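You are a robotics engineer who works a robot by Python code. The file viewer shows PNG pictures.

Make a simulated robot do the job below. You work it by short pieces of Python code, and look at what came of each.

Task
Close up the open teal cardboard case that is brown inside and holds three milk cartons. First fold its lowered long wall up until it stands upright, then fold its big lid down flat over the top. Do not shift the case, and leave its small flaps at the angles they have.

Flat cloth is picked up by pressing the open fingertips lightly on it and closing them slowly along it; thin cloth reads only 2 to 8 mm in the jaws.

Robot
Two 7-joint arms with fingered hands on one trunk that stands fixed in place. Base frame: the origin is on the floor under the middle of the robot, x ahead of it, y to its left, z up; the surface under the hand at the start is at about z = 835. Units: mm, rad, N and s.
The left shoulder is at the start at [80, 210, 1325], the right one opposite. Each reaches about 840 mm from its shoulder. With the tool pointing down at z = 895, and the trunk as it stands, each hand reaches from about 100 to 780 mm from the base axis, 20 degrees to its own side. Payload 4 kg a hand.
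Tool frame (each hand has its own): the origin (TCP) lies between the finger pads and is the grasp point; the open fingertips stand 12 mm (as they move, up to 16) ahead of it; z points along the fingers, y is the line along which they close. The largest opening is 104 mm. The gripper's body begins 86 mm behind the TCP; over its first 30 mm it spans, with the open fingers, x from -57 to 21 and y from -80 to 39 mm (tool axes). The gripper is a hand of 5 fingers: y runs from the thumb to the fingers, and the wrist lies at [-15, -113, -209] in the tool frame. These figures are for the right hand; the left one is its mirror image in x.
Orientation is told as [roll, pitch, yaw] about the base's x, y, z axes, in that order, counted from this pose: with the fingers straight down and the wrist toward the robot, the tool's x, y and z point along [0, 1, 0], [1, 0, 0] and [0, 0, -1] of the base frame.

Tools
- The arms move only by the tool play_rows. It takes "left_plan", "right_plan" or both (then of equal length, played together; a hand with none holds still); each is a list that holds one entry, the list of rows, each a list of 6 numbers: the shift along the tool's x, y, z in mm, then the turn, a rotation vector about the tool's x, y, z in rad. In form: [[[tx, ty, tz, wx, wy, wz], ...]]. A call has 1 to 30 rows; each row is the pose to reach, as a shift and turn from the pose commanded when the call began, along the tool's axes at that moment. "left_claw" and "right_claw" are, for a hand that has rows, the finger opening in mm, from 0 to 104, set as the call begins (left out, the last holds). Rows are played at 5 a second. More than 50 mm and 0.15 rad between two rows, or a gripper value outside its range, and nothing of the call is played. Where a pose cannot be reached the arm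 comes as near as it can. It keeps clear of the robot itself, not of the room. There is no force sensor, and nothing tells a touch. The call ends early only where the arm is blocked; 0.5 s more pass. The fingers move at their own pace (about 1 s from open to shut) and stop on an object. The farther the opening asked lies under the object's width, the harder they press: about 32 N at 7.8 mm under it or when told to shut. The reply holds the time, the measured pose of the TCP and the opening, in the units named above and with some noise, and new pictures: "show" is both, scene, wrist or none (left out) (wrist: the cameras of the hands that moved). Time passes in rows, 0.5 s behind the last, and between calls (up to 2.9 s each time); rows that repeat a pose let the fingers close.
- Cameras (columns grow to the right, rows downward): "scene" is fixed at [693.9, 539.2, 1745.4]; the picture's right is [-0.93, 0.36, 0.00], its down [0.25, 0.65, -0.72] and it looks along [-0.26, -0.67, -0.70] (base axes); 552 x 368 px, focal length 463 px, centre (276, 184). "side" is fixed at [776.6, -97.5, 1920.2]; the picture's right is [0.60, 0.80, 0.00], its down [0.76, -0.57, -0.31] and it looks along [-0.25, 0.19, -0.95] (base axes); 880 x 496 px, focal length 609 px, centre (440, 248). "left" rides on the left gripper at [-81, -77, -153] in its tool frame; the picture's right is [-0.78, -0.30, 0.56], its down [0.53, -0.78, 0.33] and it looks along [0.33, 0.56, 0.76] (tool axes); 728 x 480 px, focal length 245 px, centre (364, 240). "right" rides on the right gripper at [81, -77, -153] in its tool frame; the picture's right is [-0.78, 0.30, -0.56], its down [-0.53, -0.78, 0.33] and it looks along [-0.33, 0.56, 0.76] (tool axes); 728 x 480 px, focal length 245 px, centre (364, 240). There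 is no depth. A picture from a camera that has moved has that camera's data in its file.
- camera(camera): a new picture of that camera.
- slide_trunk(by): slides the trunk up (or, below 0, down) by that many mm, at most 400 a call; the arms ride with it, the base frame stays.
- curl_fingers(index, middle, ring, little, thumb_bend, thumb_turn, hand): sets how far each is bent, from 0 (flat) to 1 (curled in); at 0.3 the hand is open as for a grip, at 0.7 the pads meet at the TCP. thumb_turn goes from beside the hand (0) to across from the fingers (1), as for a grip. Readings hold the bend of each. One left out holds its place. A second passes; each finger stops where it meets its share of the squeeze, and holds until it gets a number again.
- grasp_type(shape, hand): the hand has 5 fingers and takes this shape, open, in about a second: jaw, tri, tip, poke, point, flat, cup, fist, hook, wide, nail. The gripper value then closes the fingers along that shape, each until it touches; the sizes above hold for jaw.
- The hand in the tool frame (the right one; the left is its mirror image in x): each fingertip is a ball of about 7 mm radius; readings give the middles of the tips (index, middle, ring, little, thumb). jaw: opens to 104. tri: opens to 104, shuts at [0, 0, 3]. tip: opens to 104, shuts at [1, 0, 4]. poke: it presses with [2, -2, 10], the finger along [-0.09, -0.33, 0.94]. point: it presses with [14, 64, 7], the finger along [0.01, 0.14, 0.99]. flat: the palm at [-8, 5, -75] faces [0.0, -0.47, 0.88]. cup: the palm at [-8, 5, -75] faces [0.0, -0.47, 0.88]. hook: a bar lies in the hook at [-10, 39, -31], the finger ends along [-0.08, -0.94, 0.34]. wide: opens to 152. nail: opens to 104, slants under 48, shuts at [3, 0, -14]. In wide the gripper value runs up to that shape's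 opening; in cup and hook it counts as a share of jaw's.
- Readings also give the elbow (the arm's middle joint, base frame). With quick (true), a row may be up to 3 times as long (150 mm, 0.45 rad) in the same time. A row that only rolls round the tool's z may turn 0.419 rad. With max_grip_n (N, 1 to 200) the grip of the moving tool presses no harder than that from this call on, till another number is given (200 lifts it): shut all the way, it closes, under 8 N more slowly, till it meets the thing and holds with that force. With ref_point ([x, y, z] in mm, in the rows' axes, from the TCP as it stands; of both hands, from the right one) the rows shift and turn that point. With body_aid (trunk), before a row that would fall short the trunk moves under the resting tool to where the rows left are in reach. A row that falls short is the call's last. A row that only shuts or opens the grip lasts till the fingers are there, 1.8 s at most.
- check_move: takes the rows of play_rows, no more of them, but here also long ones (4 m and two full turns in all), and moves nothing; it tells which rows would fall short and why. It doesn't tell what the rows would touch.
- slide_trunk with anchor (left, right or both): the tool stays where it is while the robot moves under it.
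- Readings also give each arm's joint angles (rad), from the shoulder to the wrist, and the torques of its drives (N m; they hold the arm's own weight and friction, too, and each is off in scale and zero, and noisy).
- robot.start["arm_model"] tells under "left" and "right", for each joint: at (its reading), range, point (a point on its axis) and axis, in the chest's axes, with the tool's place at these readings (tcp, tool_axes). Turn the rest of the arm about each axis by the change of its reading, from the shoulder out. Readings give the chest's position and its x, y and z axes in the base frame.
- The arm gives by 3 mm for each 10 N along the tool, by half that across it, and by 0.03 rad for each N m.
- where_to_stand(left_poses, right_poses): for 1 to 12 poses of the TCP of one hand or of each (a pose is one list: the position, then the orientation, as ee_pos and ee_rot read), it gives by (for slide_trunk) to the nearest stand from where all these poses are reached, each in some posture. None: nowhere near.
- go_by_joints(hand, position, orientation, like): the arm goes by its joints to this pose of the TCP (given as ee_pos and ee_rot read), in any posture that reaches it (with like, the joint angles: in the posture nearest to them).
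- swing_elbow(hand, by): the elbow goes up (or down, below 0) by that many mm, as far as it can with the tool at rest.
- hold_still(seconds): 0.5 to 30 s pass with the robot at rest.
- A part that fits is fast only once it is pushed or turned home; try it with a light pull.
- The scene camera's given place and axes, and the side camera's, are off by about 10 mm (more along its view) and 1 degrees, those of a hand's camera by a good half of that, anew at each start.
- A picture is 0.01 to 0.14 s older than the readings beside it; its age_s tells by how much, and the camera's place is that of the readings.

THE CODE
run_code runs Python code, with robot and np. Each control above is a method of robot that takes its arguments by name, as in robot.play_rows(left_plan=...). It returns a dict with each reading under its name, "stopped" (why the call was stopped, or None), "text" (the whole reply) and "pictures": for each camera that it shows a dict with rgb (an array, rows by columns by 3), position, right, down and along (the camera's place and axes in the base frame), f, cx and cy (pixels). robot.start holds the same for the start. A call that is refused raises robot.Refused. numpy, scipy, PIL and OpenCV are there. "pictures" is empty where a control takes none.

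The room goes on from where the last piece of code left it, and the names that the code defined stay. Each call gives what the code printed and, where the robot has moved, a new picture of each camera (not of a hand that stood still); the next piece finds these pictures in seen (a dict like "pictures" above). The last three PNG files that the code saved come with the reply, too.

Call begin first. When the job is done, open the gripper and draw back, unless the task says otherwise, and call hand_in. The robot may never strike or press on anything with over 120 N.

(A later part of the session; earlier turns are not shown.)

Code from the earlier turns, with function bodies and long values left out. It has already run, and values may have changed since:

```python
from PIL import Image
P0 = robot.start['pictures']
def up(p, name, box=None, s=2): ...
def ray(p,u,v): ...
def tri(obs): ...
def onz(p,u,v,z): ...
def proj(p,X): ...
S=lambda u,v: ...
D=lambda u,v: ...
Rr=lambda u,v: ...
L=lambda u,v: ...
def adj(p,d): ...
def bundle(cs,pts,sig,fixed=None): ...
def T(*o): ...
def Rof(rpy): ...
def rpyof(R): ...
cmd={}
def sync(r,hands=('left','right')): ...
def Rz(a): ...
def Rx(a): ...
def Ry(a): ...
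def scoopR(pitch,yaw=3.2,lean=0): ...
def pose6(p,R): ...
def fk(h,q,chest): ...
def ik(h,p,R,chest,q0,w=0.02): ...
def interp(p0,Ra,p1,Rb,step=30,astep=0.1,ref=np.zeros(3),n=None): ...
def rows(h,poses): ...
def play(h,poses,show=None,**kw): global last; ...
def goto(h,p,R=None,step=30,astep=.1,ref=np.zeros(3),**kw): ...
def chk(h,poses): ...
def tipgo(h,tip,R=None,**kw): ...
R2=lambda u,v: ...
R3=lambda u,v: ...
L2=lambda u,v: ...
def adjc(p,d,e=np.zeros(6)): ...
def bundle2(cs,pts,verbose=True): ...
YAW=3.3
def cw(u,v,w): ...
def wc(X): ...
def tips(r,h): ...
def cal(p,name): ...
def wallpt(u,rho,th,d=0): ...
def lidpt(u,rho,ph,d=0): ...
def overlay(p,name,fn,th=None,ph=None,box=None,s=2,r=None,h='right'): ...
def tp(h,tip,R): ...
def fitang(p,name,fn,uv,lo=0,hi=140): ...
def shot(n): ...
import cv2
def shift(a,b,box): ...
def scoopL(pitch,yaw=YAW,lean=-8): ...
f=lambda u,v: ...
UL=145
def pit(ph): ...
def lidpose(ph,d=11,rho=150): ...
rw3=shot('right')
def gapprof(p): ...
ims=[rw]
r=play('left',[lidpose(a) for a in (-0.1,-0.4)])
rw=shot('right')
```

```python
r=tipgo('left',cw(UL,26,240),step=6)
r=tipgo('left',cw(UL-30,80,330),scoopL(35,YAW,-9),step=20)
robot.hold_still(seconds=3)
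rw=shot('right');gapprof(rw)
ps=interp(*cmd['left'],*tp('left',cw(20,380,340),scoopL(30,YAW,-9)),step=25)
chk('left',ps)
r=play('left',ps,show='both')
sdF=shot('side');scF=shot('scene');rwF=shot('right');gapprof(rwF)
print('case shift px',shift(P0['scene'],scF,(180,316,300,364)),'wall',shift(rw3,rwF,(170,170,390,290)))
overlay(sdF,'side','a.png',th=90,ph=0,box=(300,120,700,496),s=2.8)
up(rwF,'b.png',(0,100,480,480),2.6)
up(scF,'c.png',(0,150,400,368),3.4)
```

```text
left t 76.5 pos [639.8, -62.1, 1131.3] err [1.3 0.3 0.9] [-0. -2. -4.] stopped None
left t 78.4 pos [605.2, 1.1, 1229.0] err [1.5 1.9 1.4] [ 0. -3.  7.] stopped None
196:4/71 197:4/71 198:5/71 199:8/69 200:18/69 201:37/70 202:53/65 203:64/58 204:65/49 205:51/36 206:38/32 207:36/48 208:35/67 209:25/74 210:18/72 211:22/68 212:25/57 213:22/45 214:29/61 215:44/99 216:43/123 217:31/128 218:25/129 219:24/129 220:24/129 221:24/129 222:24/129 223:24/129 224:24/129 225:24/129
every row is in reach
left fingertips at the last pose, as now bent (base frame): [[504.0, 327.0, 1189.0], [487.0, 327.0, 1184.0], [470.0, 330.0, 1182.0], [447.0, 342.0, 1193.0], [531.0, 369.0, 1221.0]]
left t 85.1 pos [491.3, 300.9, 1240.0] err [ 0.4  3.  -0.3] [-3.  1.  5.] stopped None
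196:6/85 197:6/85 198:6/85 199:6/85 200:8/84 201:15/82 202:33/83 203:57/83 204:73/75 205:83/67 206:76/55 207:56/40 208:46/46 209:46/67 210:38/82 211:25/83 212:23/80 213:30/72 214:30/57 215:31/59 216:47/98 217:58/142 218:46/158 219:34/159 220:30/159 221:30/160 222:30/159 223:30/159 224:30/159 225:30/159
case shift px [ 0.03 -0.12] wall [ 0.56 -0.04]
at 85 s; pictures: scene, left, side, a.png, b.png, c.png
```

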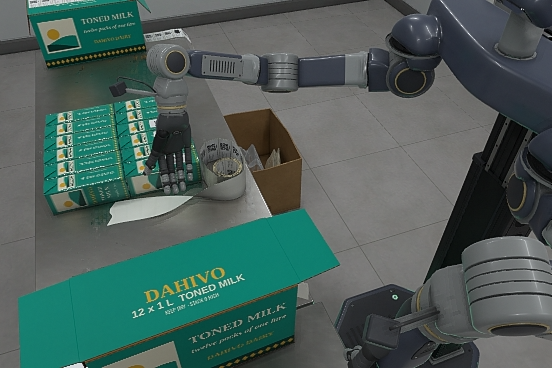

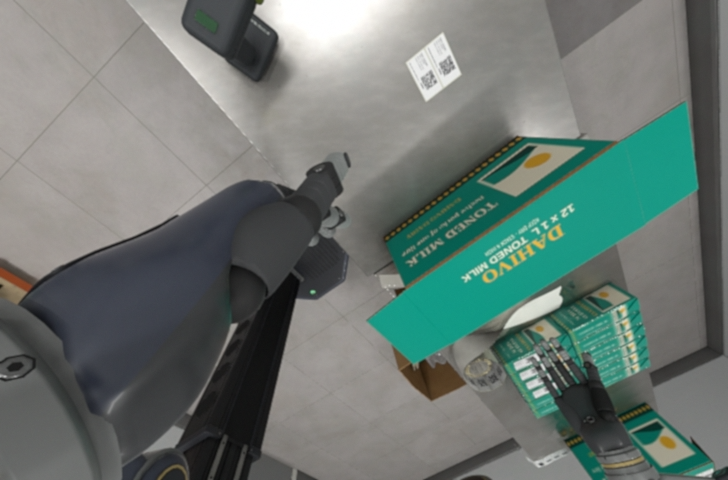

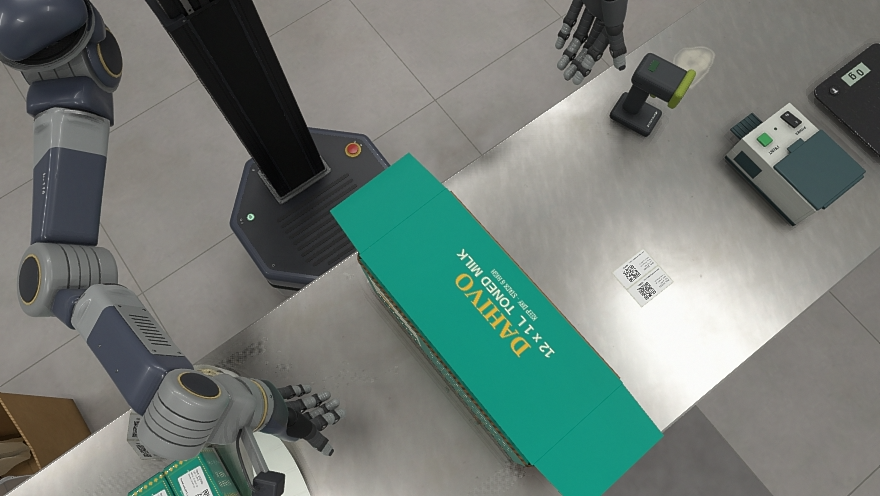

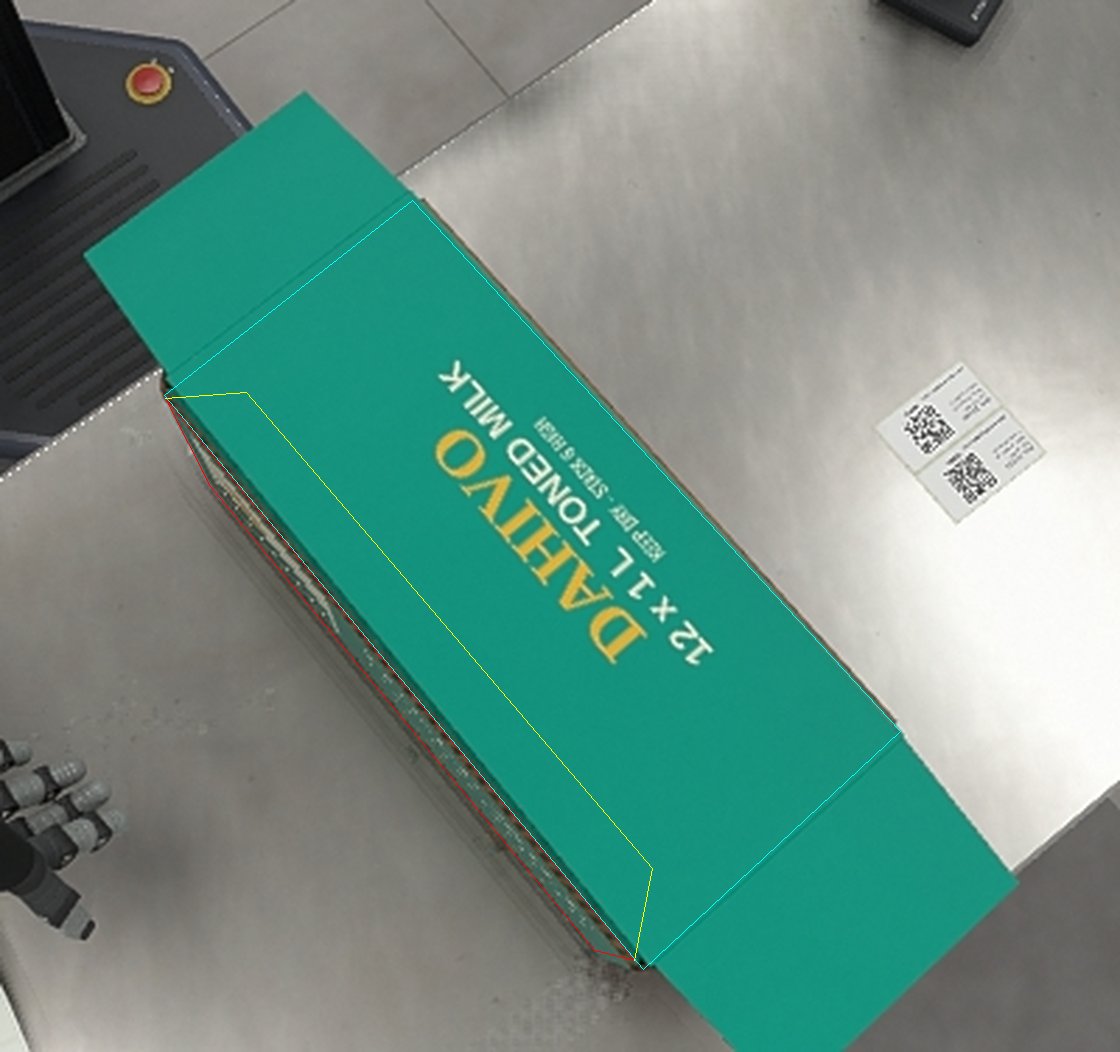

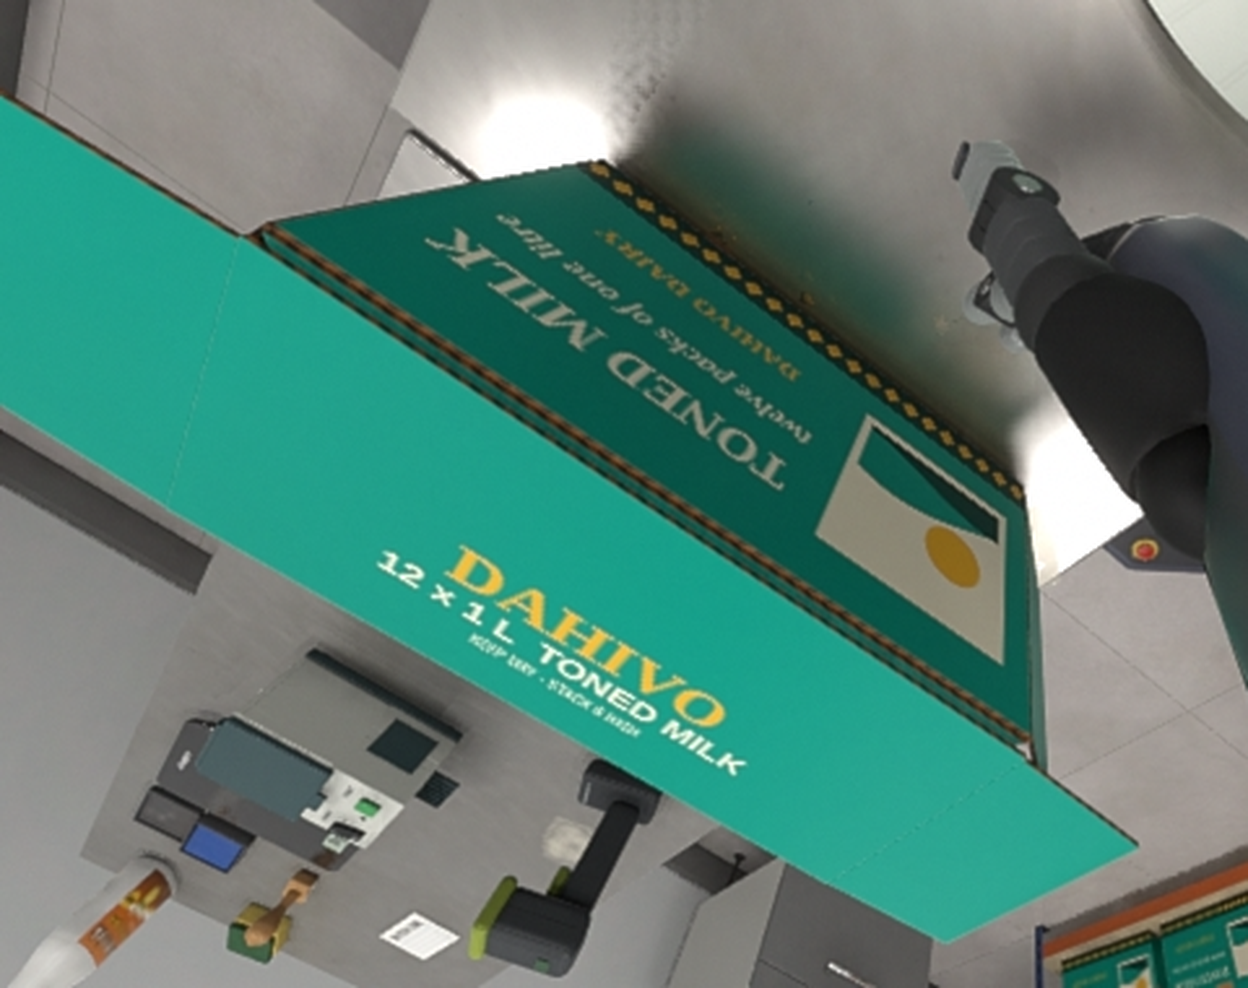

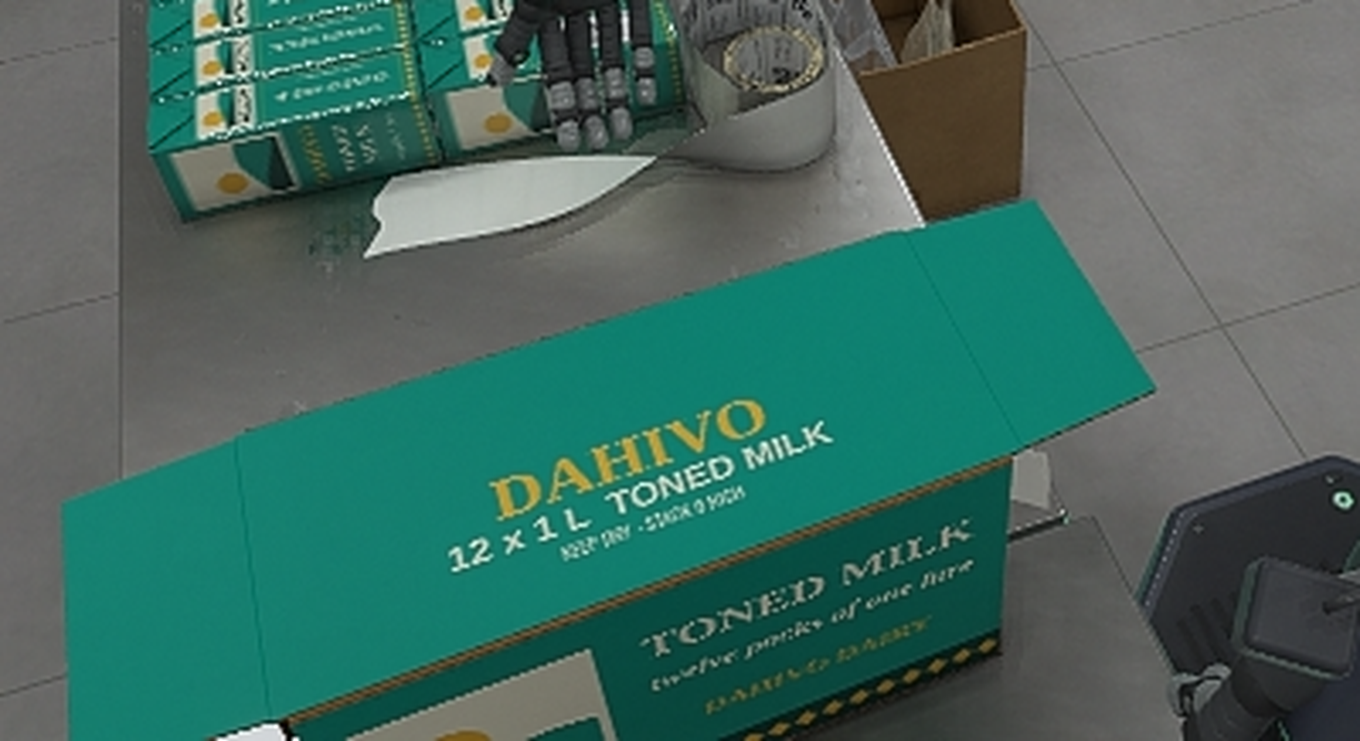

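```python
a,b,c=cal(sdF,'side'),cal(scF,'scene'),cal(rwF,'right')
for n,(s1,s2,s3) in {'near flap front':((84,256),(1034,200),(1138,846)),'near flap back':((305,91),(1155,389),(947,941))}.items():
    X,e=tri([(a,300+s1[0]/2.8,120+s1[1]/2.8),(b,s2[0]/3.4,150+s2[1]/3.4),(c,s3[0]/2.6,100+s3[1]/2.6)]);print(n,wc(X),e)
X,e=tri([(a,300+655/2.8,120+965/2.8),(b,236/3.4,150+437/3.4),(c,240/2.6,100+238/2.6)]);print('far crease front',wc(X),e)
X,e=tri([(a,300+903/2.8,120+736/2.8),(b,276/3.4,150+721/3.4),(c,170/2.6,100+506/2.6)]);print('far crease back',wc(X),e)
rr=robot.hold_still(seconds=.5);sync(rr,('right',))
ps=interp(*cmd['right'],*tp('right',(450,-310,1130),scoopR(30,YAW,-10)),step=25)
chk('right',ps)
r=play('right',ps)
for h in('right','left'): r=robot.grasp_type(shape='jaw',hand=h)
r=robot.hold_still(seconds=3);print(r['left_width'],r['right_width'],r['left_ee_pos'],r['right_ee_pos'])
rwG=shot('right');sdG=shot('side')
print(shift(sdF,sdG,(330,150,680,496)))
up(rwG,'a.png',(0,60,440,480),2.8)
```

```text
near flap front [-89.    14.65 211.6 ] [0.5, 0.4, 0.2]
near flap back [-87.79 167.73 211.6 ] [1.1, 1.0, 0.9]
far crease front [375.29   4.6  213.2 ] [1.3, 1.2, 0.4]
far crease back [375.68 171.16 211.5 ] [0.9, 1.2, 0.3]
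every row is in reach
right fingertips at the last pose, as now bent (base frame): [[467.0, -311.0, 1132.0], [449.0, -311.0, 1128.0], [432.0, -315.0, 1126.0], [412.0, -331.0, 1137.0], [497.0, -349.0, 1168.0]]
right t 88.2 pos [447.7, -283.6, 1184.0] err [-1.7 -1.9 -2.3] [-2. -1.  0.] stopped None
93.6 101.8 [491.6, 298.6, 1240.8] [447.7, -283.6, 1184.1]
[ 0. -0.]
at 93 s; pictures: scene, right, left, side, a.png
```

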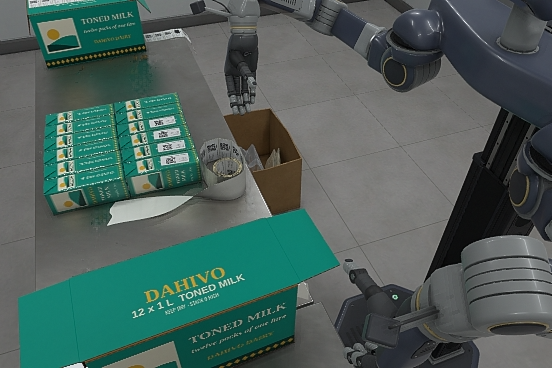

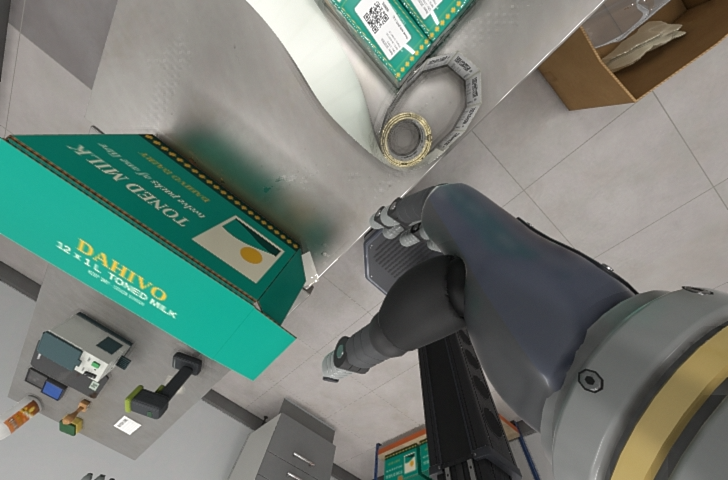

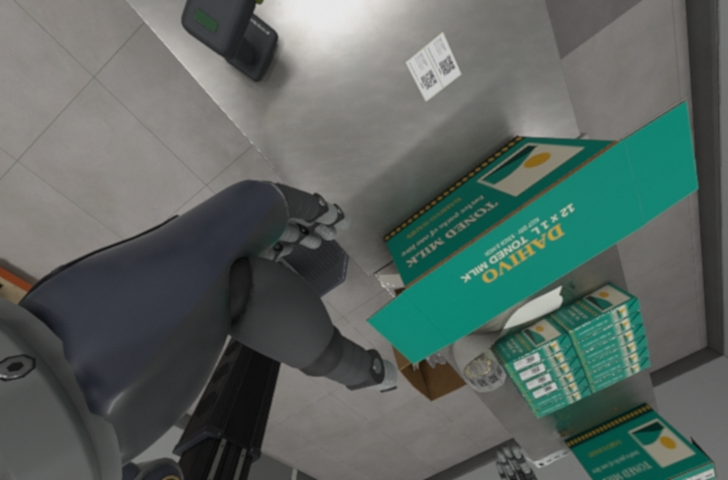

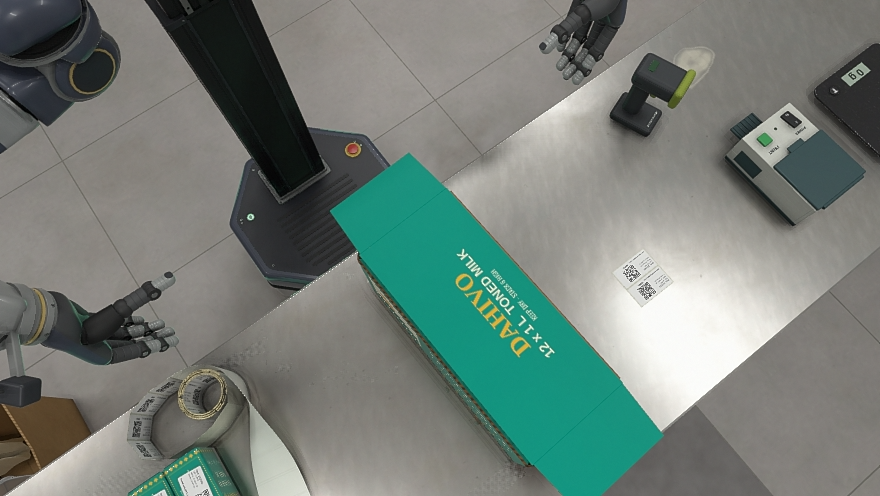

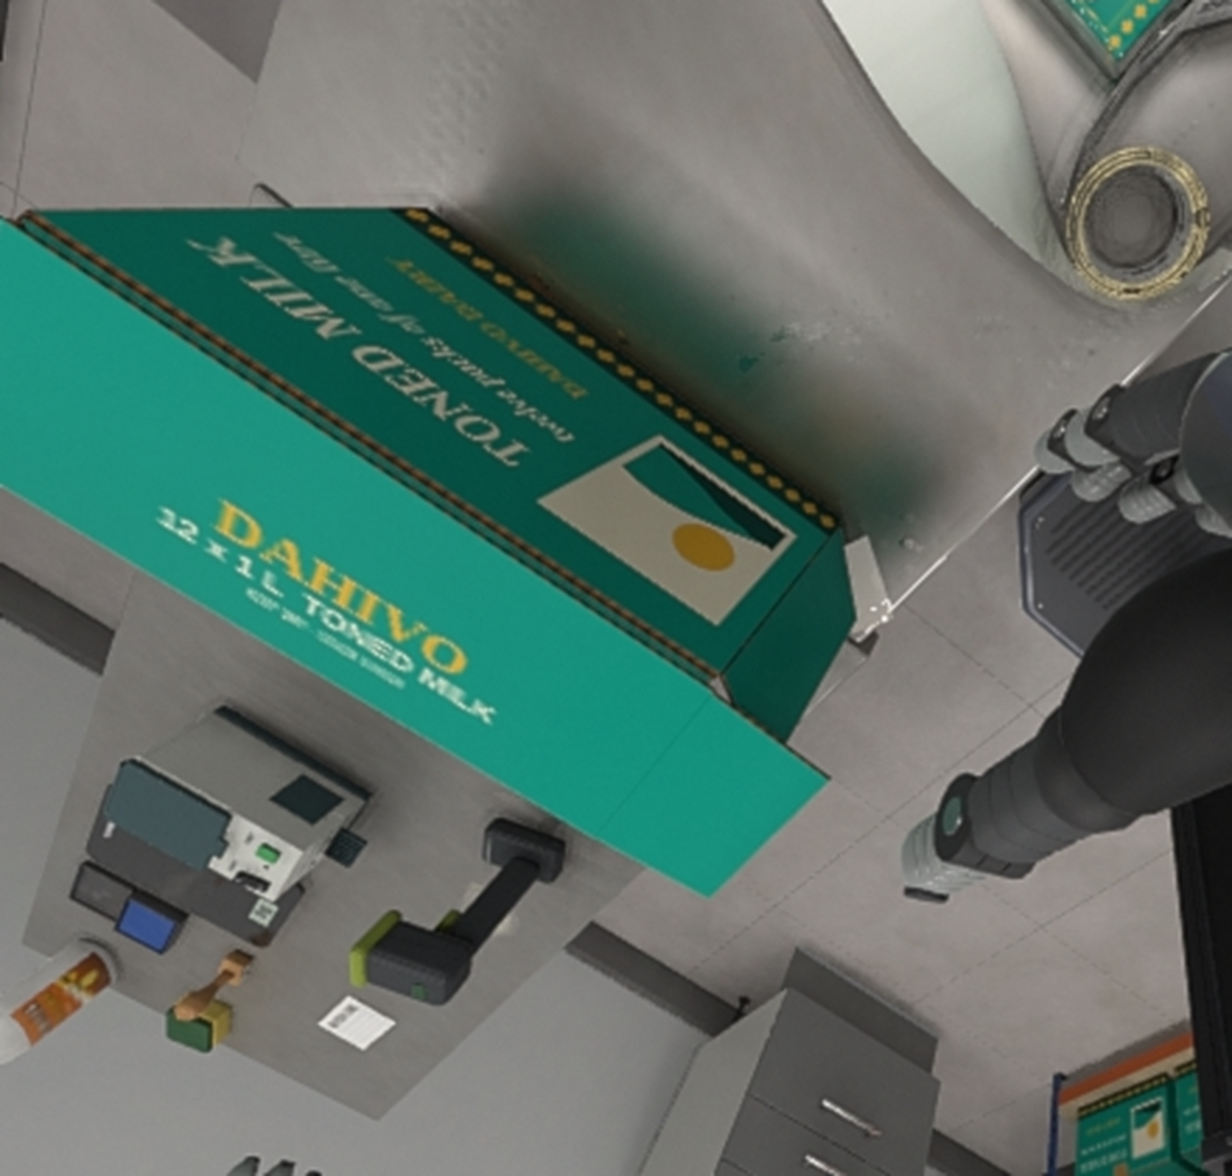

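Request:
hand_in()

```text
Handed in.
```

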